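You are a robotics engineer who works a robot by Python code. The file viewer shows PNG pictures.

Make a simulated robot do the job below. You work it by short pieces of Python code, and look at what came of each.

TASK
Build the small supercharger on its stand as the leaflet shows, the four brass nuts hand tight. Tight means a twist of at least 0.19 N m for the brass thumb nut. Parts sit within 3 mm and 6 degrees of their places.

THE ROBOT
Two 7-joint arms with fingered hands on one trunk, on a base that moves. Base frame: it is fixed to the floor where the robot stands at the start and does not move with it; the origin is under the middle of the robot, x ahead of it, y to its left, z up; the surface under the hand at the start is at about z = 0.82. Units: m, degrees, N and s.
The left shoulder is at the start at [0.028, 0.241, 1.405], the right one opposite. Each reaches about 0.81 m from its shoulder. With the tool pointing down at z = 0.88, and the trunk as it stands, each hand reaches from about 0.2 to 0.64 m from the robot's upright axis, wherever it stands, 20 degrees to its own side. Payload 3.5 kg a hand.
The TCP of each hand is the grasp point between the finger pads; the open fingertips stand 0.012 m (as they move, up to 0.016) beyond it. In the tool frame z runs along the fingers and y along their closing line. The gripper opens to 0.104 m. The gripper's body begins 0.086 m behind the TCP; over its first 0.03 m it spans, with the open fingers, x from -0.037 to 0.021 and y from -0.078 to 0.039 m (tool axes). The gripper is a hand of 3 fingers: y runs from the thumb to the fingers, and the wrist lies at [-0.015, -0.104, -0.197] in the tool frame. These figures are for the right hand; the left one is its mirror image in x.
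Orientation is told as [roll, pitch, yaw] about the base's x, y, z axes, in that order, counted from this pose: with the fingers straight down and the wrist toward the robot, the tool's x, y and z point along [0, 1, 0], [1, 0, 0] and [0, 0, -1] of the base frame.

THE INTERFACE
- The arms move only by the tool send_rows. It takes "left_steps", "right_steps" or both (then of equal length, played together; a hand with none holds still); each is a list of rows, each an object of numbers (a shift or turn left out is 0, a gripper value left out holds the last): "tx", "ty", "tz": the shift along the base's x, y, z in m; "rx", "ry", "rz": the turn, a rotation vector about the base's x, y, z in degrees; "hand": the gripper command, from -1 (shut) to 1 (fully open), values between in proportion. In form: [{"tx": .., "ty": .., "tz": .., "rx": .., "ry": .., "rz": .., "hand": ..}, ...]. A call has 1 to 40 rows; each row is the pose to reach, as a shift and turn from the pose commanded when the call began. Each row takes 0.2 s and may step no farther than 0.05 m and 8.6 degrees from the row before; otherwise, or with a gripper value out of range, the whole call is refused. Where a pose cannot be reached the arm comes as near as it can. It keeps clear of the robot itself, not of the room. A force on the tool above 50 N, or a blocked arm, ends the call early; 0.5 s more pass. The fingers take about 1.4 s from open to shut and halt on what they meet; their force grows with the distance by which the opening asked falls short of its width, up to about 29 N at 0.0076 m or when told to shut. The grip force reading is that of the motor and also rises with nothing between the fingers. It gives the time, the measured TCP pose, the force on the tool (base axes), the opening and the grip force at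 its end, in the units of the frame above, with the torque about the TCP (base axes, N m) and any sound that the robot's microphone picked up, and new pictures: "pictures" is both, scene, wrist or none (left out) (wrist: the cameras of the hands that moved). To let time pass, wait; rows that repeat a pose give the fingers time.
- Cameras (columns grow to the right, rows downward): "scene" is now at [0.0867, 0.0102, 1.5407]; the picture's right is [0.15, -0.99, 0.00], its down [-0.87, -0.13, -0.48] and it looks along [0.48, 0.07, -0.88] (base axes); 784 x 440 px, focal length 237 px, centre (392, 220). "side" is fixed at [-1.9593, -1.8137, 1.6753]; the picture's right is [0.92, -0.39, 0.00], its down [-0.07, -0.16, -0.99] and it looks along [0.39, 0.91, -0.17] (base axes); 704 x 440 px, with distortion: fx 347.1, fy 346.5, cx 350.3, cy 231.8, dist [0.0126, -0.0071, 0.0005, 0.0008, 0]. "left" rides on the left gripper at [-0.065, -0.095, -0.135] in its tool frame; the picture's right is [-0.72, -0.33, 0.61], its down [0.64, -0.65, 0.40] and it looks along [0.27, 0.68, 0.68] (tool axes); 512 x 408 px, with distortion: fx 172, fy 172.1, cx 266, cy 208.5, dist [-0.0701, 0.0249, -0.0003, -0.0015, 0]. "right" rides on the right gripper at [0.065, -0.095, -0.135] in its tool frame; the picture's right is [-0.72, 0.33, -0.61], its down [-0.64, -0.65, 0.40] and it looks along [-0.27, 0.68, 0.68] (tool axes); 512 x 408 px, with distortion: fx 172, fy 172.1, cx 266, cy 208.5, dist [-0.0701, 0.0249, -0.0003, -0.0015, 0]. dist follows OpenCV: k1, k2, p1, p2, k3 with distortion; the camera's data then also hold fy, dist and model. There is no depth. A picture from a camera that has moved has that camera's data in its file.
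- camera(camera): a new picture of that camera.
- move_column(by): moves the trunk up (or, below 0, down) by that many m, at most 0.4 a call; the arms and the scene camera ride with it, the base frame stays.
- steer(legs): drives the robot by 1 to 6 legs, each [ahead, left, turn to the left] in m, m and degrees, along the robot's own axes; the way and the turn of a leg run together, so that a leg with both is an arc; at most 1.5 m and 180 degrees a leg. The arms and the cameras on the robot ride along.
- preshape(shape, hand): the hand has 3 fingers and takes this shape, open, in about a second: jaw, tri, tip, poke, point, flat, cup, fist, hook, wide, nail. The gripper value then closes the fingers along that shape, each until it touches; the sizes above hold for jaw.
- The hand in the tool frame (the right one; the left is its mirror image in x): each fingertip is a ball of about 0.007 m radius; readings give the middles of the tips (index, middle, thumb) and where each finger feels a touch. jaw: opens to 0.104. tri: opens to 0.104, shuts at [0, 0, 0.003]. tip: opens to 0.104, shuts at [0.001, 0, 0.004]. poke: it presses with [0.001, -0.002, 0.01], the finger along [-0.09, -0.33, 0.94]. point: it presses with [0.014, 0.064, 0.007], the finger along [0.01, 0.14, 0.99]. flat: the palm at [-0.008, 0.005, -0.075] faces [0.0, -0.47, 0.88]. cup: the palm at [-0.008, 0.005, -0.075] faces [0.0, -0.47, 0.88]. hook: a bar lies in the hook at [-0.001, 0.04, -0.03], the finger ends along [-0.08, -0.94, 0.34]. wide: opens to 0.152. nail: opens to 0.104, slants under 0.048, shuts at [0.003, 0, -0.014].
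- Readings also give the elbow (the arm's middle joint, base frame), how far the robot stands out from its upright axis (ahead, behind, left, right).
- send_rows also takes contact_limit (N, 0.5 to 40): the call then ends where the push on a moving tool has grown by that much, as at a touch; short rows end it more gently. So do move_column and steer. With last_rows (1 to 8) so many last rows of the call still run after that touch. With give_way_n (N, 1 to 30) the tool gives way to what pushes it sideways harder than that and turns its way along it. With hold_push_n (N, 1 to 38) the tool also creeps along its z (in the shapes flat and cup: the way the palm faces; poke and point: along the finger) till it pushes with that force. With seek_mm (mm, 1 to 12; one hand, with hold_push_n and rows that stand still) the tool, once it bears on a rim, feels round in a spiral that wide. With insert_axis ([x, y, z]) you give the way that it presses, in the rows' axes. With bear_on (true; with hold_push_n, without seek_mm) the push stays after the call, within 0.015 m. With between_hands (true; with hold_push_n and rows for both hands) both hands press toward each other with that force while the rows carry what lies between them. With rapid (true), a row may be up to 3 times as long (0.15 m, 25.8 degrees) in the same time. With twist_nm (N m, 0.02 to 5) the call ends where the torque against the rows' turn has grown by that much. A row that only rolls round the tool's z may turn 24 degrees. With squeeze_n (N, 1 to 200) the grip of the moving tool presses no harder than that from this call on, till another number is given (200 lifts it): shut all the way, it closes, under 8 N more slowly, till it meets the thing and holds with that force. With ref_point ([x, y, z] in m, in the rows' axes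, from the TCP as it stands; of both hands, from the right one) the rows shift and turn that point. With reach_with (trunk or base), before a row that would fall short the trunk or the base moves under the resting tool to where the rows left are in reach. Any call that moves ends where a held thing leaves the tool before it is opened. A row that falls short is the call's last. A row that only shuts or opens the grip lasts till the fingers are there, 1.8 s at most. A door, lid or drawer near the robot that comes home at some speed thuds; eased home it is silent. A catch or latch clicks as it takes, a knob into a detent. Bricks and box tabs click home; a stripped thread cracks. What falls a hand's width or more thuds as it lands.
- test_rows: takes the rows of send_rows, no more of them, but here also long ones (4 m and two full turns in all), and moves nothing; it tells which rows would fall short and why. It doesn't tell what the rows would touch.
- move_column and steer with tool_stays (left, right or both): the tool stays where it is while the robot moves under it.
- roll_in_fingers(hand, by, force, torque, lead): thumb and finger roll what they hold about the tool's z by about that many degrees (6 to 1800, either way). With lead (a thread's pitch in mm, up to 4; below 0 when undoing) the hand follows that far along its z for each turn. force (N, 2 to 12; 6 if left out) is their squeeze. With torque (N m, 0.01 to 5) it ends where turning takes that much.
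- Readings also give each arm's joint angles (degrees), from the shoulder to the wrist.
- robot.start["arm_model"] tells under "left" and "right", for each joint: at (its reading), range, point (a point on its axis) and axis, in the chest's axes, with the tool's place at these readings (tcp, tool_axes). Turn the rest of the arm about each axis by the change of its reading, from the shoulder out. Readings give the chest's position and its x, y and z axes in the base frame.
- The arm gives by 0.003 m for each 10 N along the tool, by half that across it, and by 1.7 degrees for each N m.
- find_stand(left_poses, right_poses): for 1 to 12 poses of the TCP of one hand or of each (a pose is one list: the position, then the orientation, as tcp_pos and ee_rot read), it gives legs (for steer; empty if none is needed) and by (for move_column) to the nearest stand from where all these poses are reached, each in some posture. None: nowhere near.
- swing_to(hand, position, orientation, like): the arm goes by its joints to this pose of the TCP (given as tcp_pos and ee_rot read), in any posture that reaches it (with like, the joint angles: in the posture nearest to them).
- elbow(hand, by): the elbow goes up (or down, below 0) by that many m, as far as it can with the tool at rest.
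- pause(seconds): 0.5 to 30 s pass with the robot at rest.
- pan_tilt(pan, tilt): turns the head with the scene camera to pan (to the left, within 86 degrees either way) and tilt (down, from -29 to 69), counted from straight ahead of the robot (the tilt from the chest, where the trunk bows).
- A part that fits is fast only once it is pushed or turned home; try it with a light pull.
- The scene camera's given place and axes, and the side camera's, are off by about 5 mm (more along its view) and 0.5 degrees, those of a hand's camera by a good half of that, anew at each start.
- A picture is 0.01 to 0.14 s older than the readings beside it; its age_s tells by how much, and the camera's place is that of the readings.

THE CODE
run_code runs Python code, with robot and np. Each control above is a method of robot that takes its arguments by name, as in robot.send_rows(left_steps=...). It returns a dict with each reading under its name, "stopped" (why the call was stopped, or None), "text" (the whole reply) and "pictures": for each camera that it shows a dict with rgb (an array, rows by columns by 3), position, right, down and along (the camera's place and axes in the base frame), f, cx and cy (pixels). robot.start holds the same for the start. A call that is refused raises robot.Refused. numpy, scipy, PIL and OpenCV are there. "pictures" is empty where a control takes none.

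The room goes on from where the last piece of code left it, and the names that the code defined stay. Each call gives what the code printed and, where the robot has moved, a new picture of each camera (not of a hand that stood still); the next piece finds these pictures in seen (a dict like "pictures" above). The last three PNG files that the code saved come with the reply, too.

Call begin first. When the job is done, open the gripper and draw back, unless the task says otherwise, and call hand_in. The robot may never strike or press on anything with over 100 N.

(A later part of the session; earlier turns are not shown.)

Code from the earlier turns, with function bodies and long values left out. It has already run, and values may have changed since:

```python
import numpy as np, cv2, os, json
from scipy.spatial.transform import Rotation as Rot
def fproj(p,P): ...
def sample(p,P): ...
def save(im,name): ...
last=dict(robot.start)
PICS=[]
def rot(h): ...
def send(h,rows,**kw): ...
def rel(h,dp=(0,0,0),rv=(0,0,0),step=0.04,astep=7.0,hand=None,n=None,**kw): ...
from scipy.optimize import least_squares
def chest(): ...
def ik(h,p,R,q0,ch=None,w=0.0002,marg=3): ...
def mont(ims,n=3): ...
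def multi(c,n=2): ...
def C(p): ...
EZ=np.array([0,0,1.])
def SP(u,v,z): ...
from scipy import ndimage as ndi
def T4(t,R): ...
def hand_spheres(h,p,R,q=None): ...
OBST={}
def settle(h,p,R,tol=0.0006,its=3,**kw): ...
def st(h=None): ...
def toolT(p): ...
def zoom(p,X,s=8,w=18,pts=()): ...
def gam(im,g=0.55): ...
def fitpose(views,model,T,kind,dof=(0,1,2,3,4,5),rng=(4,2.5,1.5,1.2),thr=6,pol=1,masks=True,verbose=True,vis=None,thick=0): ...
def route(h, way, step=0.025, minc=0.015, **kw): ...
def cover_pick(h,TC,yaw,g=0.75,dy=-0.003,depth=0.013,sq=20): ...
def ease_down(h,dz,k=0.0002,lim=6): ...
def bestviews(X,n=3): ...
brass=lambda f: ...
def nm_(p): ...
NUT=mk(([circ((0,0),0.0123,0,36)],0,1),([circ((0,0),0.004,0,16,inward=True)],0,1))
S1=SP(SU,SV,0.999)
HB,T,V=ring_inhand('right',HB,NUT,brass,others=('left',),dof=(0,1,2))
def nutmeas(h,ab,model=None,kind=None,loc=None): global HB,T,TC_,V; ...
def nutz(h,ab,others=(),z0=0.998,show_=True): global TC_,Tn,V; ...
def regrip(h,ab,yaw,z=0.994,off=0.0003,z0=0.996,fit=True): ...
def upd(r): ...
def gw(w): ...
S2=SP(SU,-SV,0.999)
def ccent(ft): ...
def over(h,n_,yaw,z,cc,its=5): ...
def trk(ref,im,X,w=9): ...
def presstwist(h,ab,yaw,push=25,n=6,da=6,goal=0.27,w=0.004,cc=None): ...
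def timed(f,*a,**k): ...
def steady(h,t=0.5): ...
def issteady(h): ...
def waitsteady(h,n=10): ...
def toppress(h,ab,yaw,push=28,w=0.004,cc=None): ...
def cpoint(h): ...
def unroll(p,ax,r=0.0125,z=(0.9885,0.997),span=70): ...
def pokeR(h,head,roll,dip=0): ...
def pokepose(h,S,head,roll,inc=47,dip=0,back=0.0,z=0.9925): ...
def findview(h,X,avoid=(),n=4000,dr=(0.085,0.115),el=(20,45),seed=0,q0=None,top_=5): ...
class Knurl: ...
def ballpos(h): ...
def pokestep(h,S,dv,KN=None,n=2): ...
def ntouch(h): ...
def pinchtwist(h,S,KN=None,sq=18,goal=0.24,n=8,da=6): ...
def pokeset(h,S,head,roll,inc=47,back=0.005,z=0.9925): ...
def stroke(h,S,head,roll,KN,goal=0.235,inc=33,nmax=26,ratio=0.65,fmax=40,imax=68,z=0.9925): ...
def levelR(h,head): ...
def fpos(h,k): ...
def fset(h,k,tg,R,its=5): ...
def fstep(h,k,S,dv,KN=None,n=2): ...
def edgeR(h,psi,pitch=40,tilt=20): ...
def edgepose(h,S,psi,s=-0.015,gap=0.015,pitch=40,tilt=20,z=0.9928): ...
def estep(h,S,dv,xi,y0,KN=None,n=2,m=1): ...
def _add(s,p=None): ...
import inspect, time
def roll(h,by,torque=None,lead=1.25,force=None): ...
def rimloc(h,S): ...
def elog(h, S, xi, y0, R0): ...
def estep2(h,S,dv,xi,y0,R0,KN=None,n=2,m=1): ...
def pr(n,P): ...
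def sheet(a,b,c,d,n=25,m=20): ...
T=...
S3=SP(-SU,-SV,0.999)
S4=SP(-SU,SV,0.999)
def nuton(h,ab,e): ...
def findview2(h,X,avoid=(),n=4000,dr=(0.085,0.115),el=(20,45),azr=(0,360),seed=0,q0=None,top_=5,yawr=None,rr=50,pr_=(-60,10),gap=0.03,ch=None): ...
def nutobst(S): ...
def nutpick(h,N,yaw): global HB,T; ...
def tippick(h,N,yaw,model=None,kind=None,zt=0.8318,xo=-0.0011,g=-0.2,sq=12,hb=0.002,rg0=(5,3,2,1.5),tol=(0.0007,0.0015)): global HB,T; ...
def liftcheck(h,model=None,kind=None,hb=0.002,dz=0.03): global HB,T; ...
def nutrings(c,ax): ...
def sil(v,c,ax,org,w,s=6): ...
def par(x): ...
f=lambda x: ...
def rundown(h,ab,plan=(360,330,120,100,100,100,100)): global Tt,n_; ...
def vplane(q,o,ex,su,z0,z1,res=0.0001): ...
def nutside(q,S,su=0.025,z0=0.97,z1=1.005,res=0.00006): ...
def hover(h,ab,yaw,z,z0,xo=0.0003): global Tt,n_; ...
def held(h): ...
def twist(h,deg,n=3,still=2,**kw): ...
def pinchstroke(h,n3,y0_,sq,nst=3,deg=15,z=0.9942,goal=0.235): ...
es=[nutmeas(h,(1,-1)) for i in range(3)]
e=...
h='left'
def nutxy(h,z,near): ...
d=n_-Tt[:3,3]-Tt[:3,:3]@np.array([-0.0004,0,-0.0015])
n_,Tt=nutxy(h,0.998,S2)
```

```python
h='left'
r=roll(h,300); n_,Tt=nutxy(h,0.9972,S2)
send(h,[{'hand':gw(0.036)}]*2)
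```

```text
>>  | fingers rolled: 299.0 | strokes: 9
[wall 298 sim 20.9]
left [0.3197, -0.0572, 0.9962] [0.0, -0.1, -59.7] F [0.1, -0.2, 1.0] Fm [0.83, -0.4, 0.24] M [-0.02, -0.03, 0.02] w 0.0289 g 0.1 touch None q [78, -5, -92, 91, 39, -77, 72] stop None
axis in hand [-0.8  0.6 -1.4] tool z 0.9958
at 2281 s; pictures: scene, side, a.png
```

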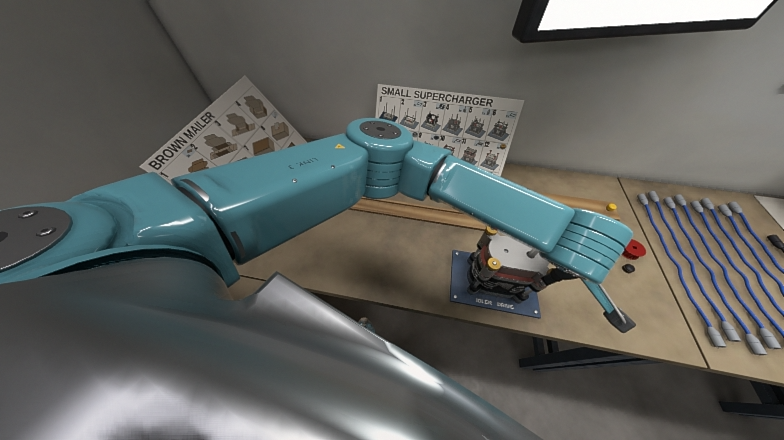

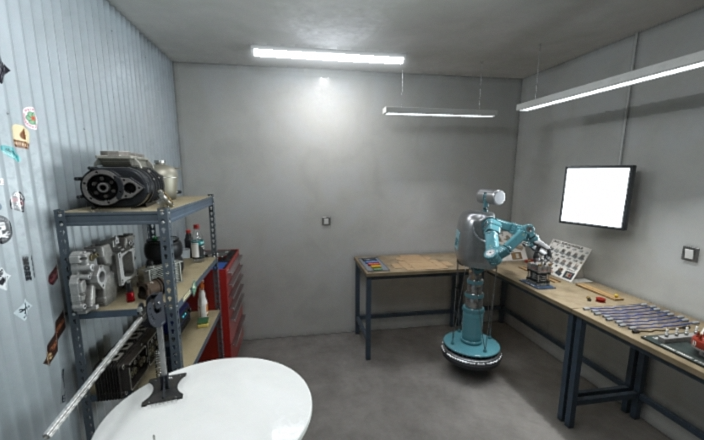

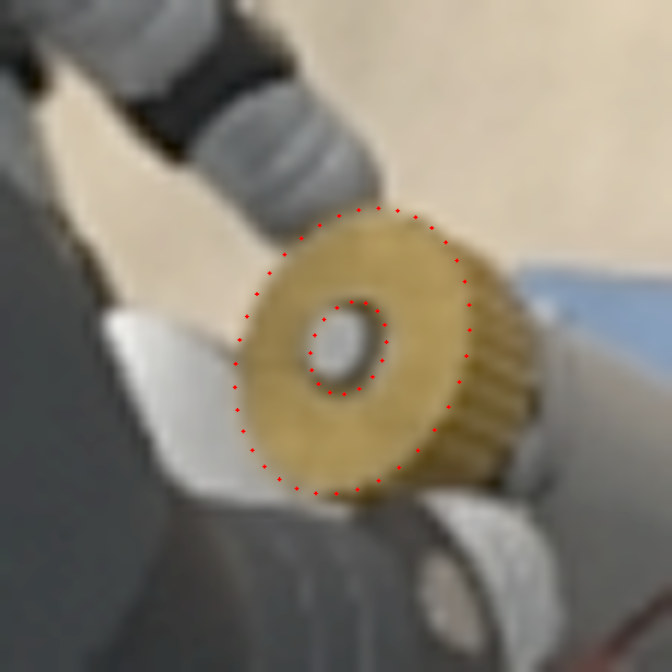

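```python
h='left'
send(h,[{'hand':-0.2,'tz':0.004},{'hand':-0.2,'tz':0.015},{'hand':-0.2,'tz':0.035},{'hand':-0.2,'tz':0.06}]);st(h)
OBST['nuts']=np.vstack([nutobst(S) for S in(S1,S2,S3,S4)])
from scipy.spatial import cKDTree
def sphclear(h,p,R,q):
    tr=cKDTree(np.vstack([OBST[k] for k in('stack','drive','nuts','leaf')]));return np.round([1000*(tr.query(c)[0]-r) for c,r in hand_spheres(h,p,R,q)[:13]]).astype(int)
p,R,_,_=edgepose('right',S1,28,gap=0);print('ref',sphclear('right',p,R,None))
c0,Cx=chest()
for hh,S,psis in(('left',S4,(-45,-55,-65)),('right',S2,(-5,-15,-25,-35))):
  for psi in psis:
    p,R,_,_=edgepose(hh,S,psi,gap=0)
    for cz in(1.29,1.44):
        ch=(np.r_[c0[:2],cz],Cx)
        for q0 in([10,10,-30,80,118,-12,-140],[10,20,-30,90,-50,20,40],[0,20,0,100,0,0,0]):
            q,e=ik(hh,p,R,q0,ch);print(hh,psi,cz,q.round(),round(e,4))
    print('   ',sphclear(hh,p,R,q))
```

```text
left [0.3174, -0.0599, 1.0556] [0.0, -0.1, -59.7] F [-0.1, 0.9, 0.2] Fm None M [0.05, 0.0, -0.01] w 0.0383 g 0.0 touch None q [83, -5, -86, 93, 45, -83, 70] stop None
ref [52 37 33 15 -5 11 11 42 56 17 31]
left -45 1.29 [   9.   -4.  -32.   94.  132.   33. -153.] 0.0
left -45 1.29 [  9.  -4. -33.  94. -48. -33.  28.] 0.0
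left -45 1.29 [  3. -16. -20.  94. -41. -23.   6.] 0.0
left -45 1.44 [ 16.  -7. -35.  53.  71.  27. -82.] 0.0
left -45 1.44 [  16.   -6.  -36.   53. -107.  -28.   97.] 0.0
left -45 1.44 [ 19.  -3. -43.  53. -98. -32.  96.] 0.0
    [51 36 33 15 -5 11 11 29 42  3 17 44 90]
left -55 1.29 [  16.    6.  -40.   94.  145.   31. -153.] 0.0
left -55 1.29 [ 16.   5. -40.  94. -34. -31.  26.] 0.0
left -55 1.29 [  7.  -9. -23.  94. -17. -22. -11.] 0.0
left -55 1.44 [  12.  -20.    1.   55.  124.  -15. -169.] 0.0056
left -55 1.44 [ 13. -20.   1.  53. -43.  15.  -2.] 0.0
left -55 1.44 [ 13. -15. -10.  53. -13.  13. -22.] 0.0
    [52 37 33 15 -5 11 11 42 57 17 32 59 93]
left -65 1.29 [  25.   15.  -50.   92.  155.   26. -149.] 0.0
left -65 1.29 [ 24.  14. -49.  92. -24. -26.  29.] 0.0
left -65 1.29 [ 14.   2. -32.  92.  -2. -22. -11.] 0.0
left -65 1.44 [  16.  -15.   -5.   50.  119.  -19. -159.] 0.0
left -65 1.44 [ 16. -12. -11.  50. -49.  16.  15.] 0.0
left -65 1.44 [ 18.  -6. -25.  50. -12.  13.  -9.] 0.0
    [ 52  36  33  15  -6  12  12  42  71  32  47  71 105]
right -5 1.29 [   9.   41.  -38.  110.  152.   20. -135.] 0.0
right -5 1.29 [  8.  40. -36. 110. -26. -20.  42.] 0.0
right -5 1.29 [  0.  29. -21. 110.   7. -17.  -2.] 0.0
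right -5 1.44 [   1.    9.  -10.   73.  127.  -17. -143.] 0.0
right -5 1.44 [  2.  11. -12.  73. -47.  16.  33.] 0.0
right -5 1.44 [  4.  18. -24.  73.  -5.  12.   1.] 0.0
    [ 11  20   2  15  -5  11  11  42  80  70  68  83 128]
right -15 1.29 [   2.   33.  -30.  113.  149.   28. -141.] 0.0
right -15 1.29 [  1.  32. -29. 113. -30. -27.  37.] 0.0
right -15 1.29 [ -5.  16. -13. 113.  -2. -22.  -4.] 0.0
right -15 1.44 [  -2.    1.   -2.   77.  125.  -13. -148.] 0.0
right -15 1.44 [ -2.   2.  -3.  77. -49.  12.  27.] 0.0
right -15 1.44 [ -1.   8. -12.  77.  -7.   9.  -7.] 0.0
    [ 22  27  13  15  -5  11  11  42  80  70  68  84 130]
right -25 1.29 [  -4.   22.  -23.  115.  143.   33. -146.] 0.0
right -25 1.29 [ -4.  21. -22. 115. -36. -33.  33.] 0.0
right -25 1.29 [ -9.   3.  -8. 115. -13. -24.  -6.] 0.0
right -25 1.44 [  -4.  -11.    9.   78.  124.  -13. -157.] 0.0
right -25 1.44 [ -4.  -9.   7.  78. -51.  11.  19.] 0.0
right -25 1.44 [ -5.  -3.  -1.  78. -10.   8. -15.] 0.0
    [ 30  33  22  15  -6  11  12  42  80  68  68  83 131]
right -35 1.29 [  -8.    9.  -17.  115.  134.   35. -150.] 0.0
right -35 1.29 [ -8.   9. -17. 115. -45. -35.  30.] 0.0
right -35 1.29 [-12. -10.  -3. 115. -26. -23.  -4.] 0.0
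right -35 1.44 [ -4.   5. -16.  79.  77.  24. -88.] 0.0
right -35 1.44 [  -4.    5.  -17.   79. -103.  -24.   92.] 0.0
right -35 1.44 [ -5. -15.  10.  79. -12.  10. -23.] 0.0
    [ 38  37  29  15  -5  11  11  42  80  60  68  83 131]
at 2282 s; pictures: scene, left, side
```

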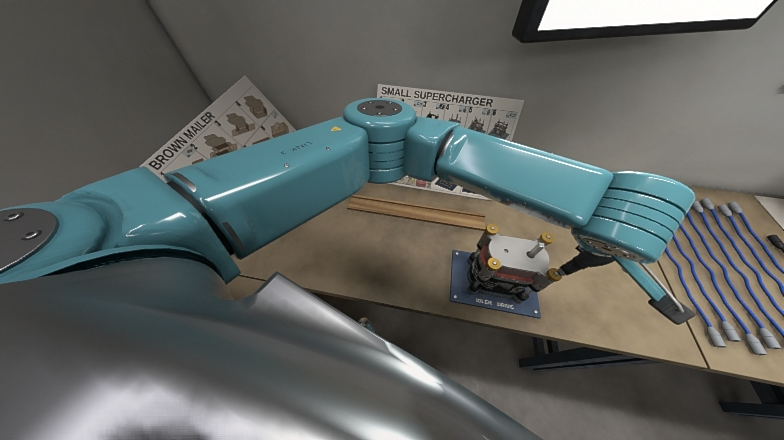

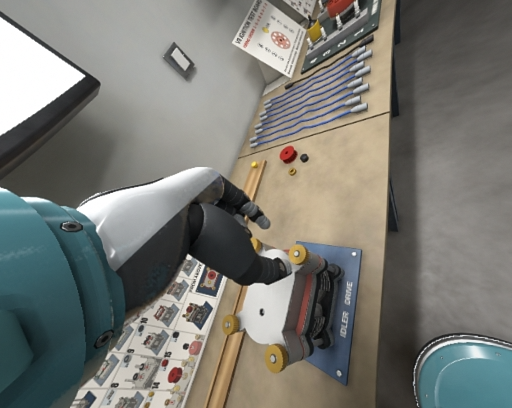

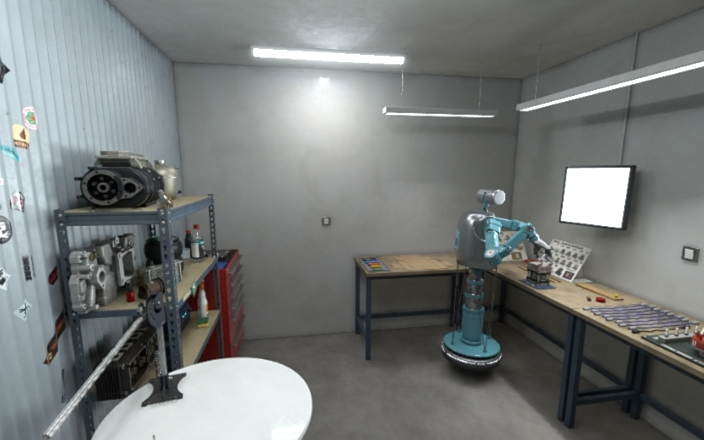

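```python
h='left'
ok=route(h,[(SP(-0.06,-0.045,1.065),[0,0,-58]),(SP(-0.19,0.04,1.05),[0,0,-55])],step=0.035)
upd(robot.preshape(shape='jaw',hand=h));send(h,[{'hand':gw(0.022)}]*2)
pL,RL,xL,yL=edgepose(h,S4,-60,s=0.002,gap=0.045)
ok=ok and route(h,[(pL+[0,0,0.03],RL),(pL,RL)],step=0.025,minc=0.02)
if ok:
    pL2=edgepose(h,S4,-60,s=0.002,gap=0.015)[0];settle(h,pL2,RL,tol=0.001,its=3,step=0.01);st(h);print(elog(h,S4,xL,yL,RL))
    q=C(multi(h,3));save(mont([gam(zoom(q,np.r_[S4[:2],0.99],s=8,w=60,pts=NUT[0]+np.r_[S4[:2],0.997]),0.7)],1),'a.png')
```

```text
worst (0.047, 'drive', 0, array([ 0.326, -0.021,  1.059]))
goto err [ 0.001  -0.0036  0.0003] [-0.1 -0.1  0.2]
goto err [-0.0049  0.0028  0.0003] [ 0.2 -0.1  0.3]
worst (0.035, 'nuts', 4, array([0.536, 0.045, 0.931]))
left [0.51, 0.0303, 0.9295] [25.5, -37.3, -76.0] F [0.9, 0.5, -0.5] Fm None M [0.01, 0.02, -0.03] w 0.024 g 0.1 touch None q [54, 28, -93, 98, -36, -52, 79] stop None
[ 68.6208 -44.1931  63.652 ]
at 2293 s; pictures: scene, left, side, a.png
```

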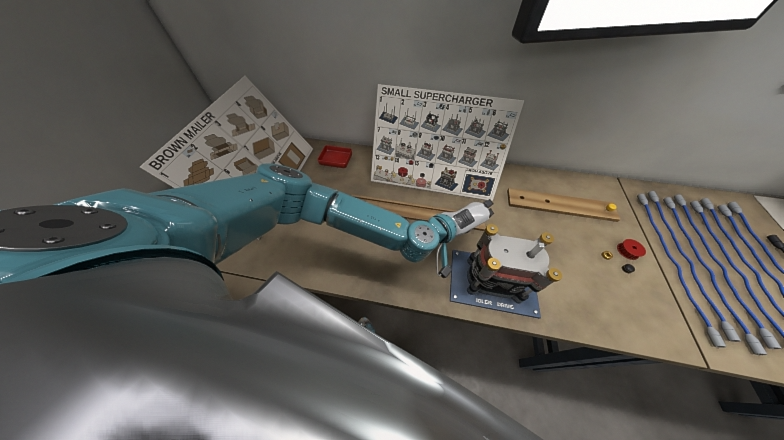

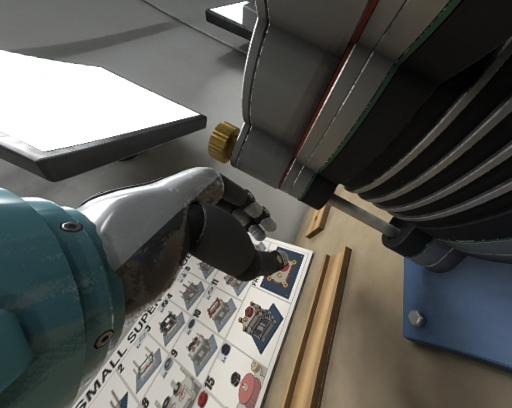

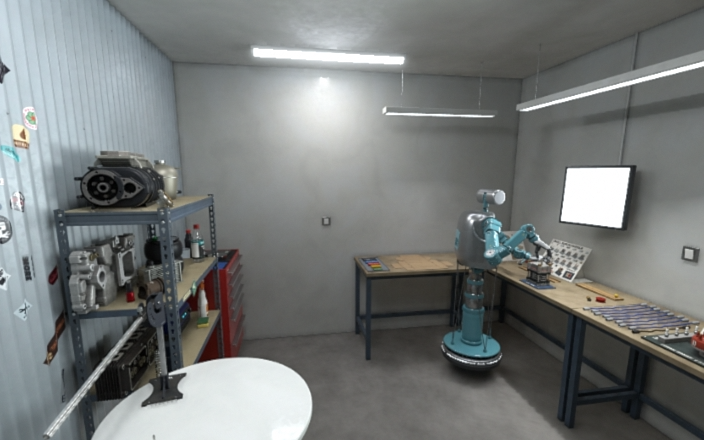

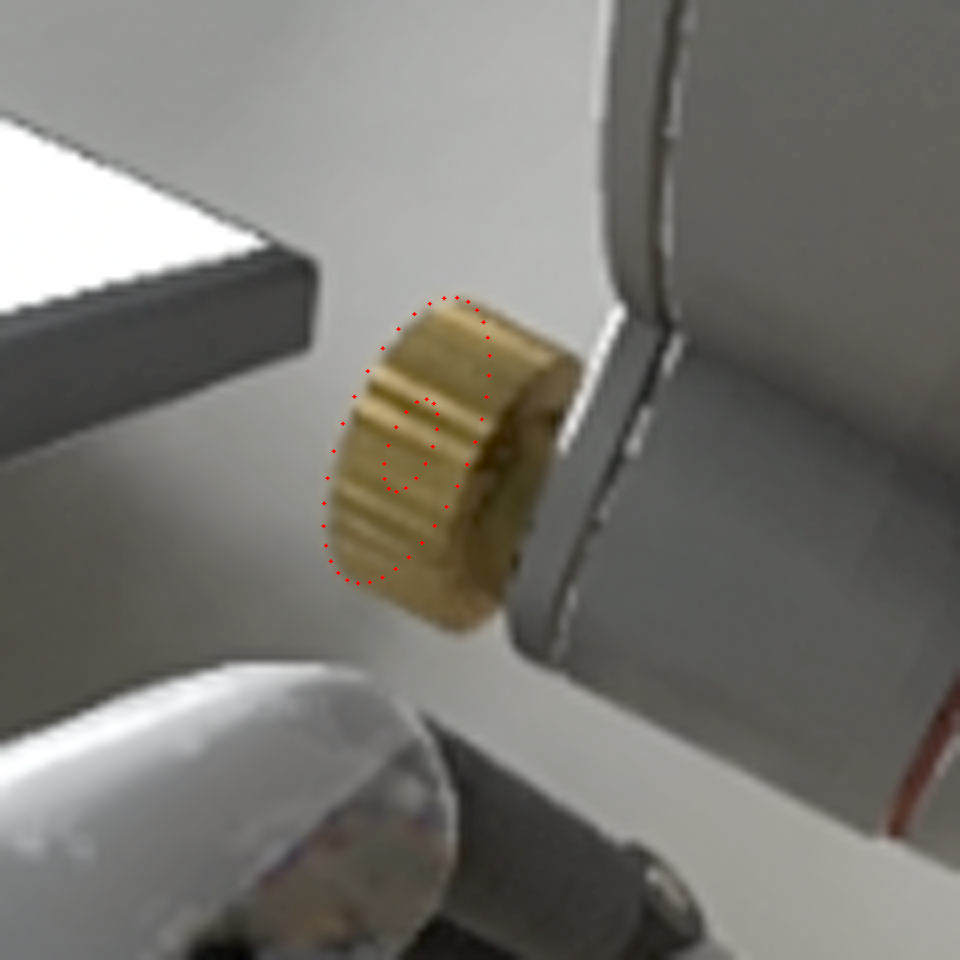

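```python
def estroke(h,S,xi,y0,R0,Fn_goal,draws=(0.012,0.010),KN=None,a0=None,up=64.0,n0=58.0,fstop=19.5):
    t_=np.cross(EZ,-xi);a0=a0 if a0 is not None else(-66. if (-t_)@y0<0 else -44.)
    for i in range(3):
        v=elog(h,S,xi,y0,R0);d=(xi*(v[0]-n0)+y0*(v[1]-a0)+EZ*(v[2]-up))/1000
        if np.linalg.norm(d)<0.0015: break
        rel(h,d*(1 if i==0 else 0.7),Rot.from_matrix(R0@rot(h).T).as_rotvec(degrees=True)*0.7,step=0.012)
    print('start',elog(h,S,xi,y0,R0).round(1),KN.add() if KN else '')
    tot=0;d=0.011;best=0
    for i in range(5):
        Fn,Ft,Fz=estep2(h,S,xi*d,xi,y0,R0,None,n=2);tot+=d
        if Fn>Fn_goal-3.5 or last['stopped'] or abs(Fz)>8: break
        d=float(np.clip((Fn_goal-2-Fn)/1250,0.002,0.011 if Fn>2 else 0.005))
    if not last['stopped'] and abs(Fz)<8:
        for d in draws:
            Fn,Ft,Fz=estep2(h,S,-t_*d,xi,y0,R0,KN,n=2);best=max(best,Ft)
            if last['stopped'] or Ft>fstop: break
    pc=multi(h,1)
    rel(h,-xi*tot,step=0.04);print('end',elog(h,S,xi,y0,R0).round(1),last[h+'_wrist_force'],KN.add() if KN else '','best tau %.3f'%(best*0.0125),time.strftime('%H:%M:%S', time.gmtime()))
    save(gam(zoom(C(pc),np.r_[S[:2],0.99],s=8,w=50),0.7),'a.png')
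    return best
estroke('left',S4,xL,yL,RL,15)
```

```text
start [ 58.1 -45.4  64.2] 
Fn 12.3 Ft 0.5 Fz -1.9 tau 0.006 | inst Fn 12.3 Ft 0.4 Mz 0.07 axis [ 55.6 -45.   64.3] wall 9 
Fn 11.2 Ft 3.0 Fz -0.6 tau 0.037 | inst Fn 11.2 Ft 3.0 Mz 0.08 axis [ 53.7 -55.   64.9] wall 9 
Fn 7.8 Ft 1.7 Fz 0.4 tau 0.022 | inst Fn 8.2 Ft 1.9 Mz 0.03 axis [ 54.6 -63.8  62.5] wall 9 
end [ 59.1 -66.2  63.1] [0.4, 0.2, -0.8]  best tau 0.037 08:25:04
at 2297 s; pictures: scene, left, side, a.png
```

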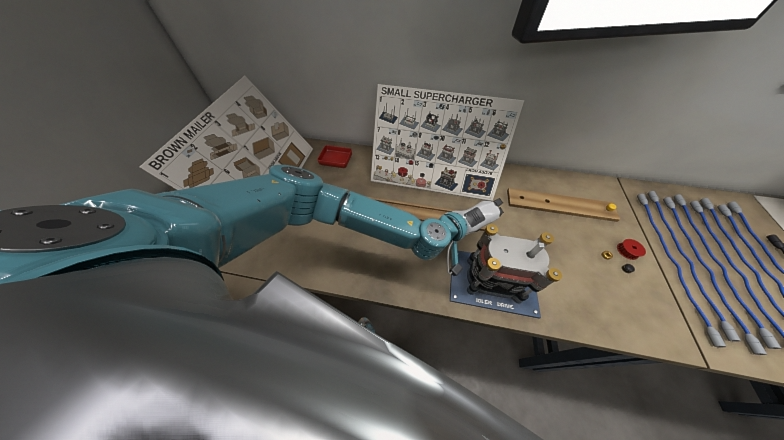

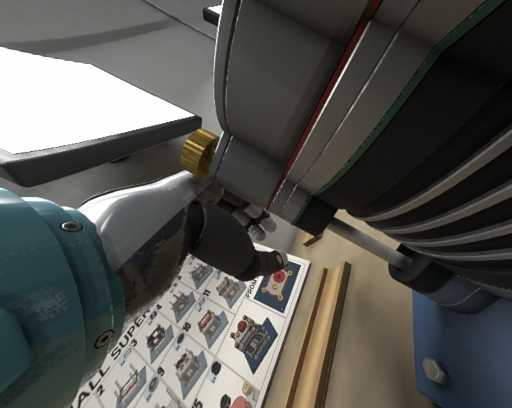

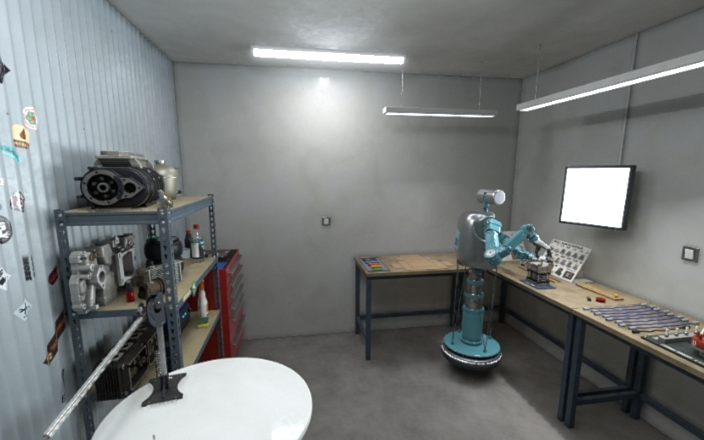

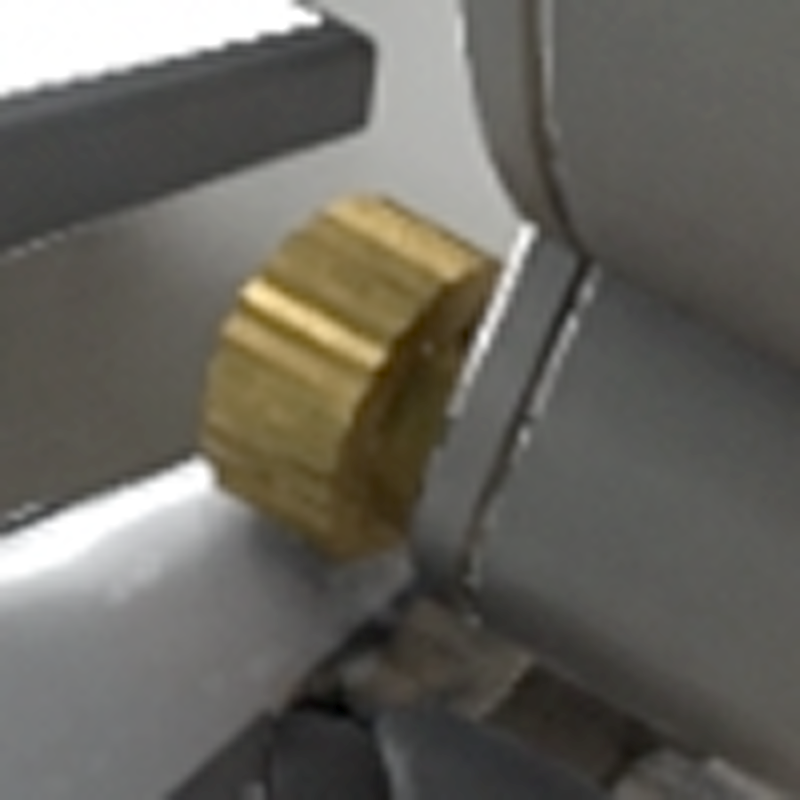

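```python
rel('left',-xL*0.003)
for k in range(2):
    b_=estroke('left',S4,xL,yL,RL,19,n0=61.5)
    if b_>8 or last['stopped']: break
```

```text
start [ 60.6 -44.6  62.3] 
Fn 7.9 Ft 0.3 Fz 0.2 tau 0.004 | inst Fn 7.9 Ft -0.3 Mz -0.00 axis [ 55.  -44.5  63.5] wall 11 
Fn 16.2 Ft -0.1 Fz 1.1 tau -0.002 | inst Fn 16.9 Ft -1.3 Mz 0.03 axis [ 55.8 -45.4  61.8] wall 14 
Fn 15.3 Ft 4.6 Fz 0.2 tau 0.057 | inst Fn 16.0 Ft 4.6 Mz 0.14 axis [ 54.8 -54.3  63. ] wall 14 
Fn 13.0 Ft 4.1 Fz -0.8 tau 0.051 | inst Fn 12.7 Ft 3.4 Mz 0.07 axis [ 53.9 -63.8  64. ] wall 11 
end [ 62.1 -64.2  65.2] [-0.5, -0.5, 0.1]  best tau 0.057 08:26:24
start [ 61.2 -42.3  64.3] 
Fn 10.0 Ft 0.1 Fz -0.4 tau 0.002 | inst Fn 10.3 Ft 0.5 Mz 0.01 axis [ 56.9 -43.1  62.8] wall 9 
Fn 16.9 Ft -0.0 Fz -1.2 tau -0.000 | inst Fn 16.2 Ft 1.0 Mz 0.01 axis [ 56.8 -42.2  62.9] wall 13 
Fn 15.0 Ft 4.0 Fz 0.3 tau 0.050 | inst Fn 15.2 Ft 3.4 Mz 0.06 axis [ 54.3 -53.8  62.8] wall 11 
Fn 12.3 Ft 3.3 Fz -0.3 tau 0.041 | inst Fn 10.9 Ft 2.4 Mz -0.02 axis [ 52.8 -65.   63.4] wall 11 
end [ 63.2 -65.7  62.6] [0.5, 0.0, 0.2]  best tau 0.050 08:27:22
at 2308 s; pictures: scene, side, a.png
```

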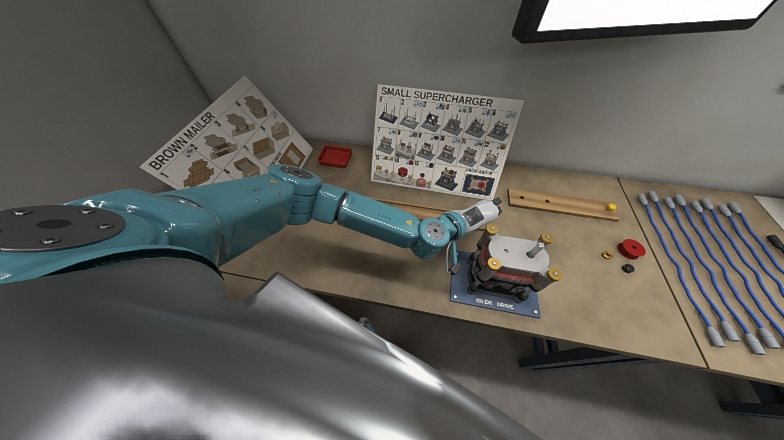

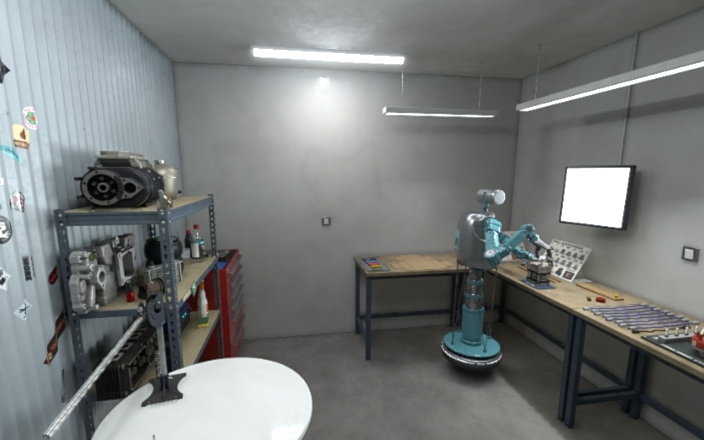

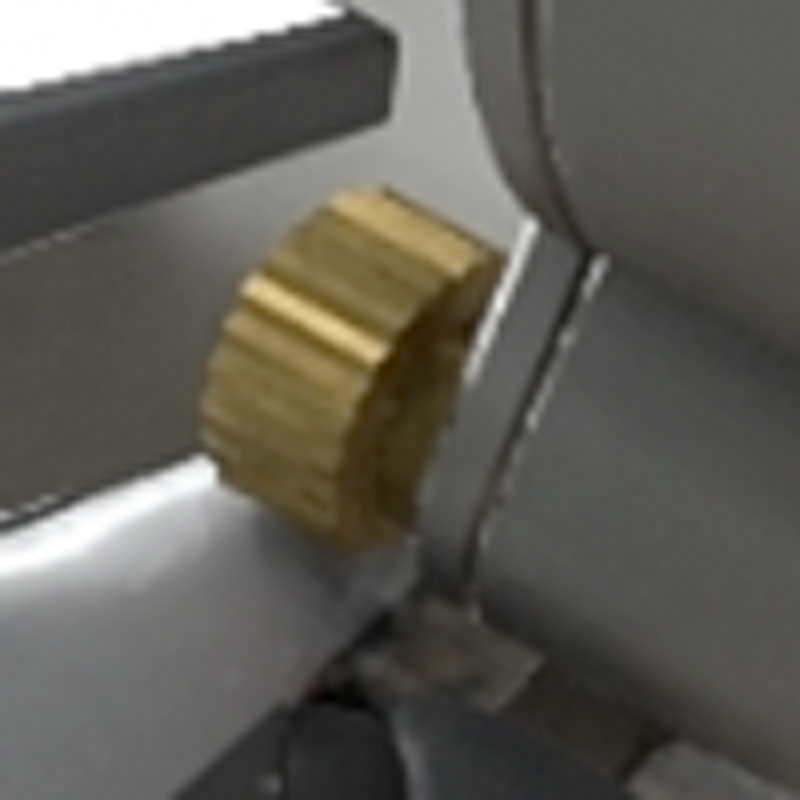

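```python
def rings2(c):
    a=np.linspace(0,2*np.pi,48,endpoint=False);u=np.c_[np.cos(a),np.sin(a),0*a]
    return [np.vstack([c+0.0123*u,c-EZ*0.01+0.0123*u]),np.vstack([c-EZ*0.01+0.008*u,c-EZ*0.0125+0.008*u])]
def nutsil(p,S,W=40,zfree=True):
    v=C(p);c0=np.r_[S[:2],0.997];org=fproj(v,np.array([c0-EZ*0.005]))[0].round().astype(int)-W
    im=np.pad(v['rgb'],((60,60),(60,60),(0,0)),mode='edge')[org[1]+60:org[1]+60+2*W,org[0]+60:org[0]+60+2*W].astype(float)
    sat=(im[...,0]+im[...,1])/2/(im[...,2]+6);m=np.clip((sat-1.25)/0.3,0,1)
    def ren(c,s=5):
        mm=np.zeros((2*W*s,2*W*s),np.uint8)
        for P in rings2(c):
            uv=((fproj(v,P)-org+0.5)*s-0.5)*16;cv2.fillConvexPoly(mm,cv2.convexHull(uv.astype(np.int32)),255,cv2.LINE_AA,4)
        return ndi.gaussian_filter(cv2.resize(mm,(2*W,2*W),interpolation=cv2.INTER_AREA)/255.,0.6)
    d=c0-v['position'];d/=np.linalg.norm(d)
    f=lambda x:np.r_[(ren(c0+x)-m).ravel(),x@d*1000]
    s=least_squares(f,np.zeros(3),x_scale=1e-3,jac=lambda x:np.array([(f(x+e)-f(x-e))/(2*e.sum()) for e in np.eye(3)*2e-4]).T,loss='soft_l1',f_scale=0.3)
    return c0+s.x
def unr(p,c,a_c,span=70,r=0.0123):
    v=C(p);a=np.radians(a_c+np.arange(-span,span,0.15));zs=np.arange(c[2]+0.0005,c[2]-0.0105,-0.00008);A,Zs=np.meshgrid(a,zs)
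    P=np.c_[c[0]+r*np.cos(A.ravel()),c[1]+r*np.sin(A.ravel()),Zs.ravel()]
    return sample(v,P).reshape(len(zs),len(a),3)
PL_=[x for x in PICS if x.get('h')=='left'][-3:]+[multi('left',4)]
cs=[nutsil(p,S4) for p in PL_];print([(c-np.r_[S4[:2],0.997]).round(4) for c in cs])
d=C(PL_[0])['position']-S4;ac=np.degrees(np.arctan2(d[1],d[0]))
save(np.vstack([gam(unr(p,c,ac),0.7) for p,c in zip(PL_,cs)]),'a.png')
save(mont([gam(zoom(C(p),np.r_[S4[:2],0.99],s=6,w=45,pts=rings2(c)[0]),0.7) for p,c in zip(PL_,cs)],2),'b.png')
```

```text
[array([ 0.0076, -0.0084,  0.0071]), array([ 0.0083, -0.009 ,  0.0064]), array([ 0.0082, -0.0095,  0.0078]), array([ 0.006 , -0.0066,  0.0049])]
at 2308 s; pictures: a.png, b.png
```

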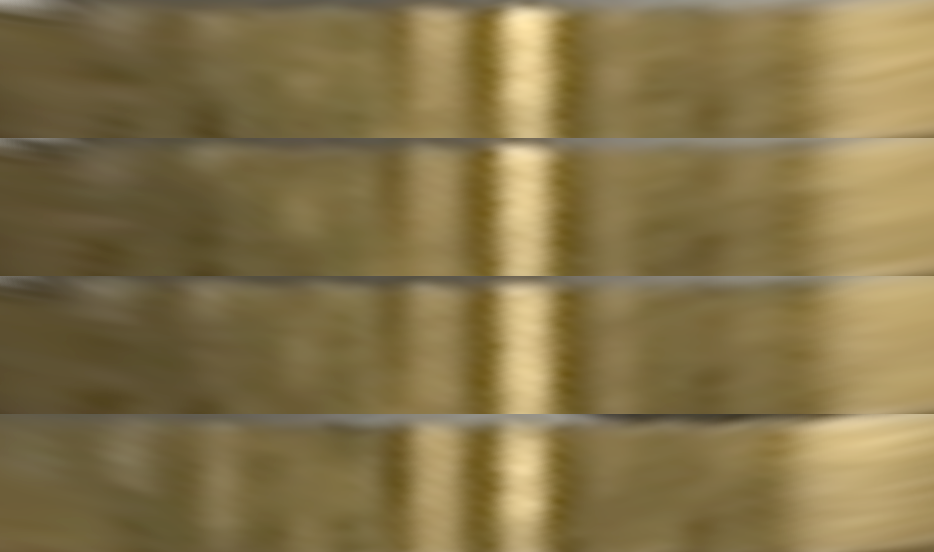

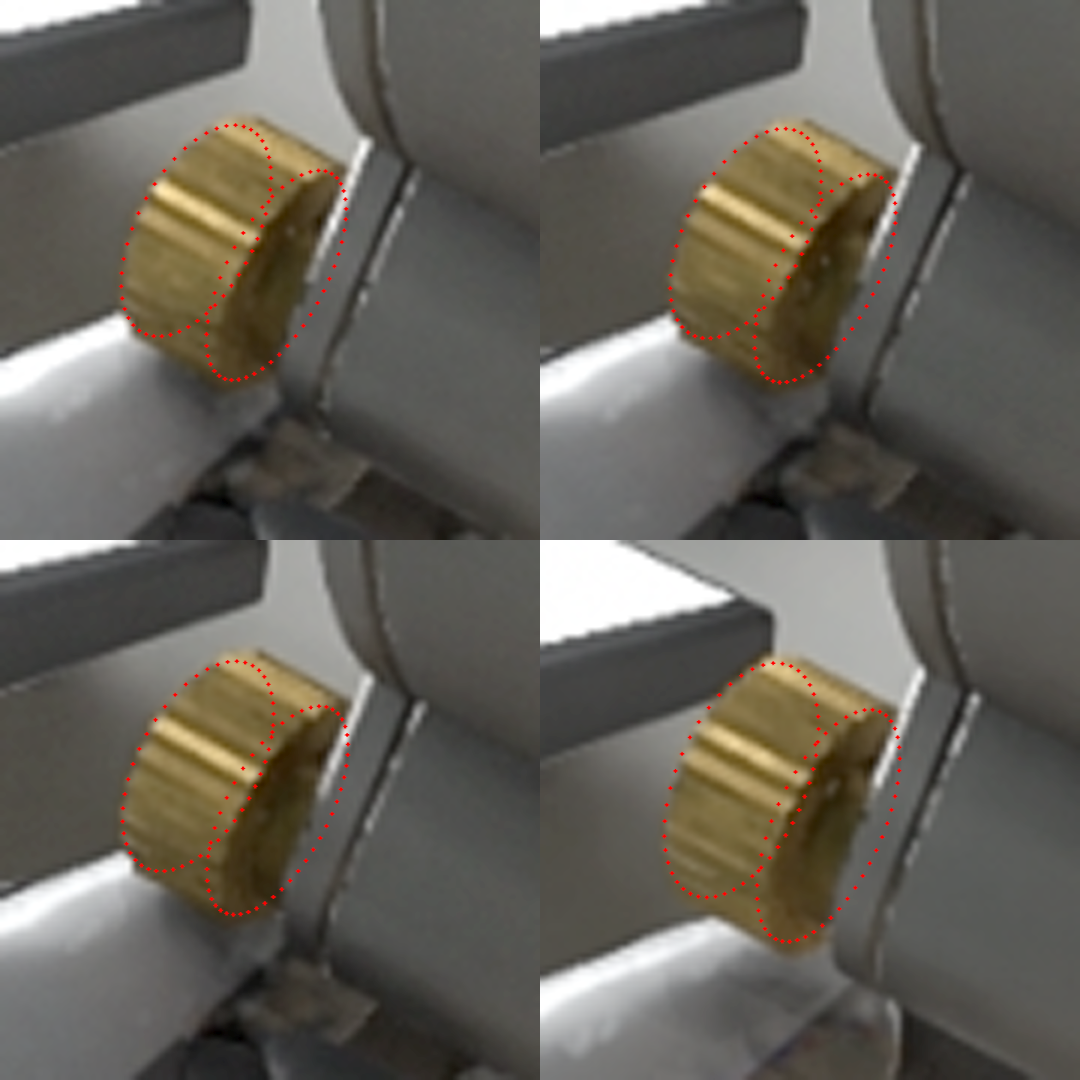

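```python
def showknurl(h,S,pics,name='b.png'):
    cs=[nutsil(p,S) for p in pics];d=C(pics[0])['position']-S;ac=np.degrees(np.arctan2(d[1],d[0]))
    save(np.vstack([gam(unr(p,c,ac),0.7) for p,c in zip(pics,cs)]),name)
KP=[PL_[-1]]
estroke('left',S4,xL,yL,RL,19,n0=61.5,up=59.5);KP.append(multi('left',3));showknurl('left',S4,KP)
```

```text
start [ 61.9 -44.   60.3] 
Fn 7.4 Ft 0.6 Fz 0.5 tau 0.007 | inst Fn 7.6 Ft 1.2 Mz 0.04 axis [ 56.4 -45.7  61. ] wall 7 
Fn 15.8 Ft 0.3 Fz 1.4 tau 0.004 | inst Fn 17.3 Ft 0.9 Mz 0.11 axis [ 53.7 -44.1  60.1] wall 10 
Fn 13.1 Ft 4.4 Fz 5.7 tau 0.056 | inst Fn 12.5 Ft 4.9 Mz 0.12 axis [ 51.3 -54.8  56.8] wall 11 
Fn 11.1 Ft 5.4 Fz 8.5 tau 0.068 | inst Fn 11.1 Ft 5.8 Mz 0.12 axis [ 49.7 -63.5  55. ] wall 10 
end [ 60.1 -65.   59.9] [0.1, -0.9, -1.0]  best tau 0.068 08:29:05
at 2313 s; pictures: scene, side, a.png, b.png
```

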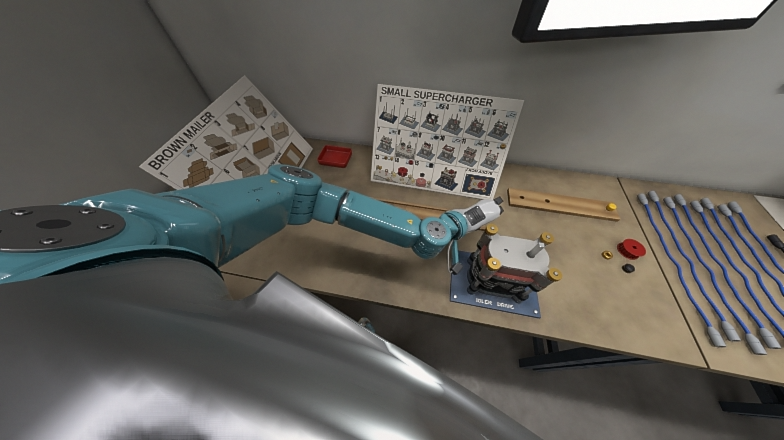

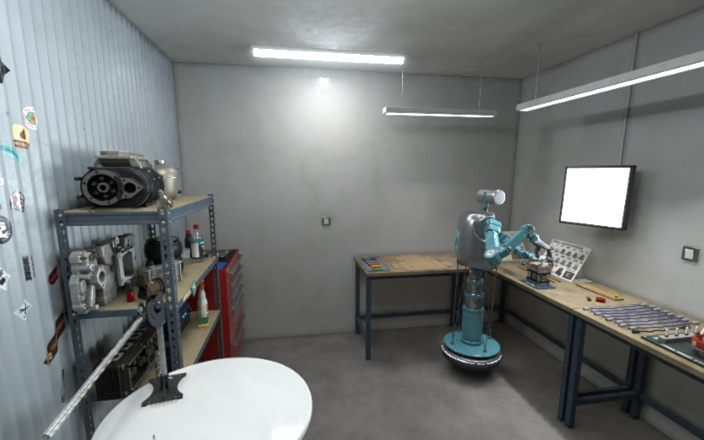

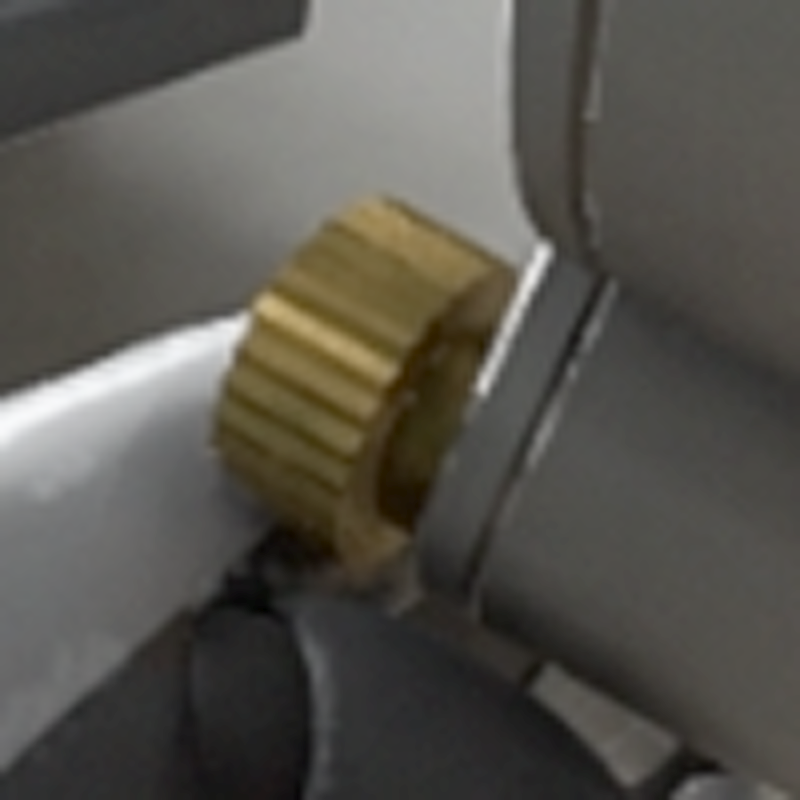

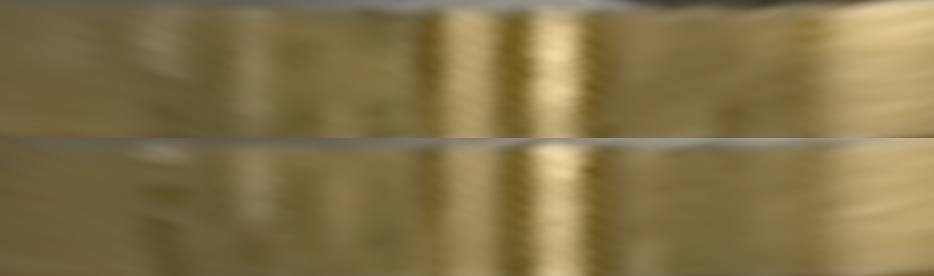

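```python
h='left'
rel(h,-xL*0.02-yL*0.03,step=0.015);send(h,[{'hand':1}]*5);st(h);print(last['left_fingertips'])
pa=multi(h,3);r=upd(robot.pan_tilt(pan=12,tilt=55));ps=multi('scene',4)
Tt=toolT(pa);kn=Tt[:3,3]+Tt[:3,:3]@np.array([-0.01,0.035,-0.06])
pts=np.array([Tt[:3,3]+Tt[:3,:3]@np.array(x) for x in last['left_fingertips']])
save(gam(zoom(C(pa),kn,s=7,w=80,pts=pts),0.7),'a.png');save(gam(zoom(ps,kn,s=10,w=50,pts=pts),0.8),'b.png');print(fproj(C(pa),np.array([kn])),fproj(ps,np.array([kn])))
```

```text
left [0.5142, 0.0419, 0.9336] [25.5, -37.0, -75.8] F [0.5, 0.1, 0.0] Fm [-0.09, -0.01, -0.03] M [-0.02, 0.03, 0.01] w 0.1006 g 0.1 touch None q [54, 30, -93, 100, -35, -51, 79] stop None
[[-0.0057, 0.0542, 0.0041], [0.011, 0.0596, 0.0032], [-0.0004, -0.0605, 0.0018]]
[[224.9305 185.2123]] [[428.4336 194.6912]]
at 2317 s; pictures: scene, left, side, a.png, b.png
```

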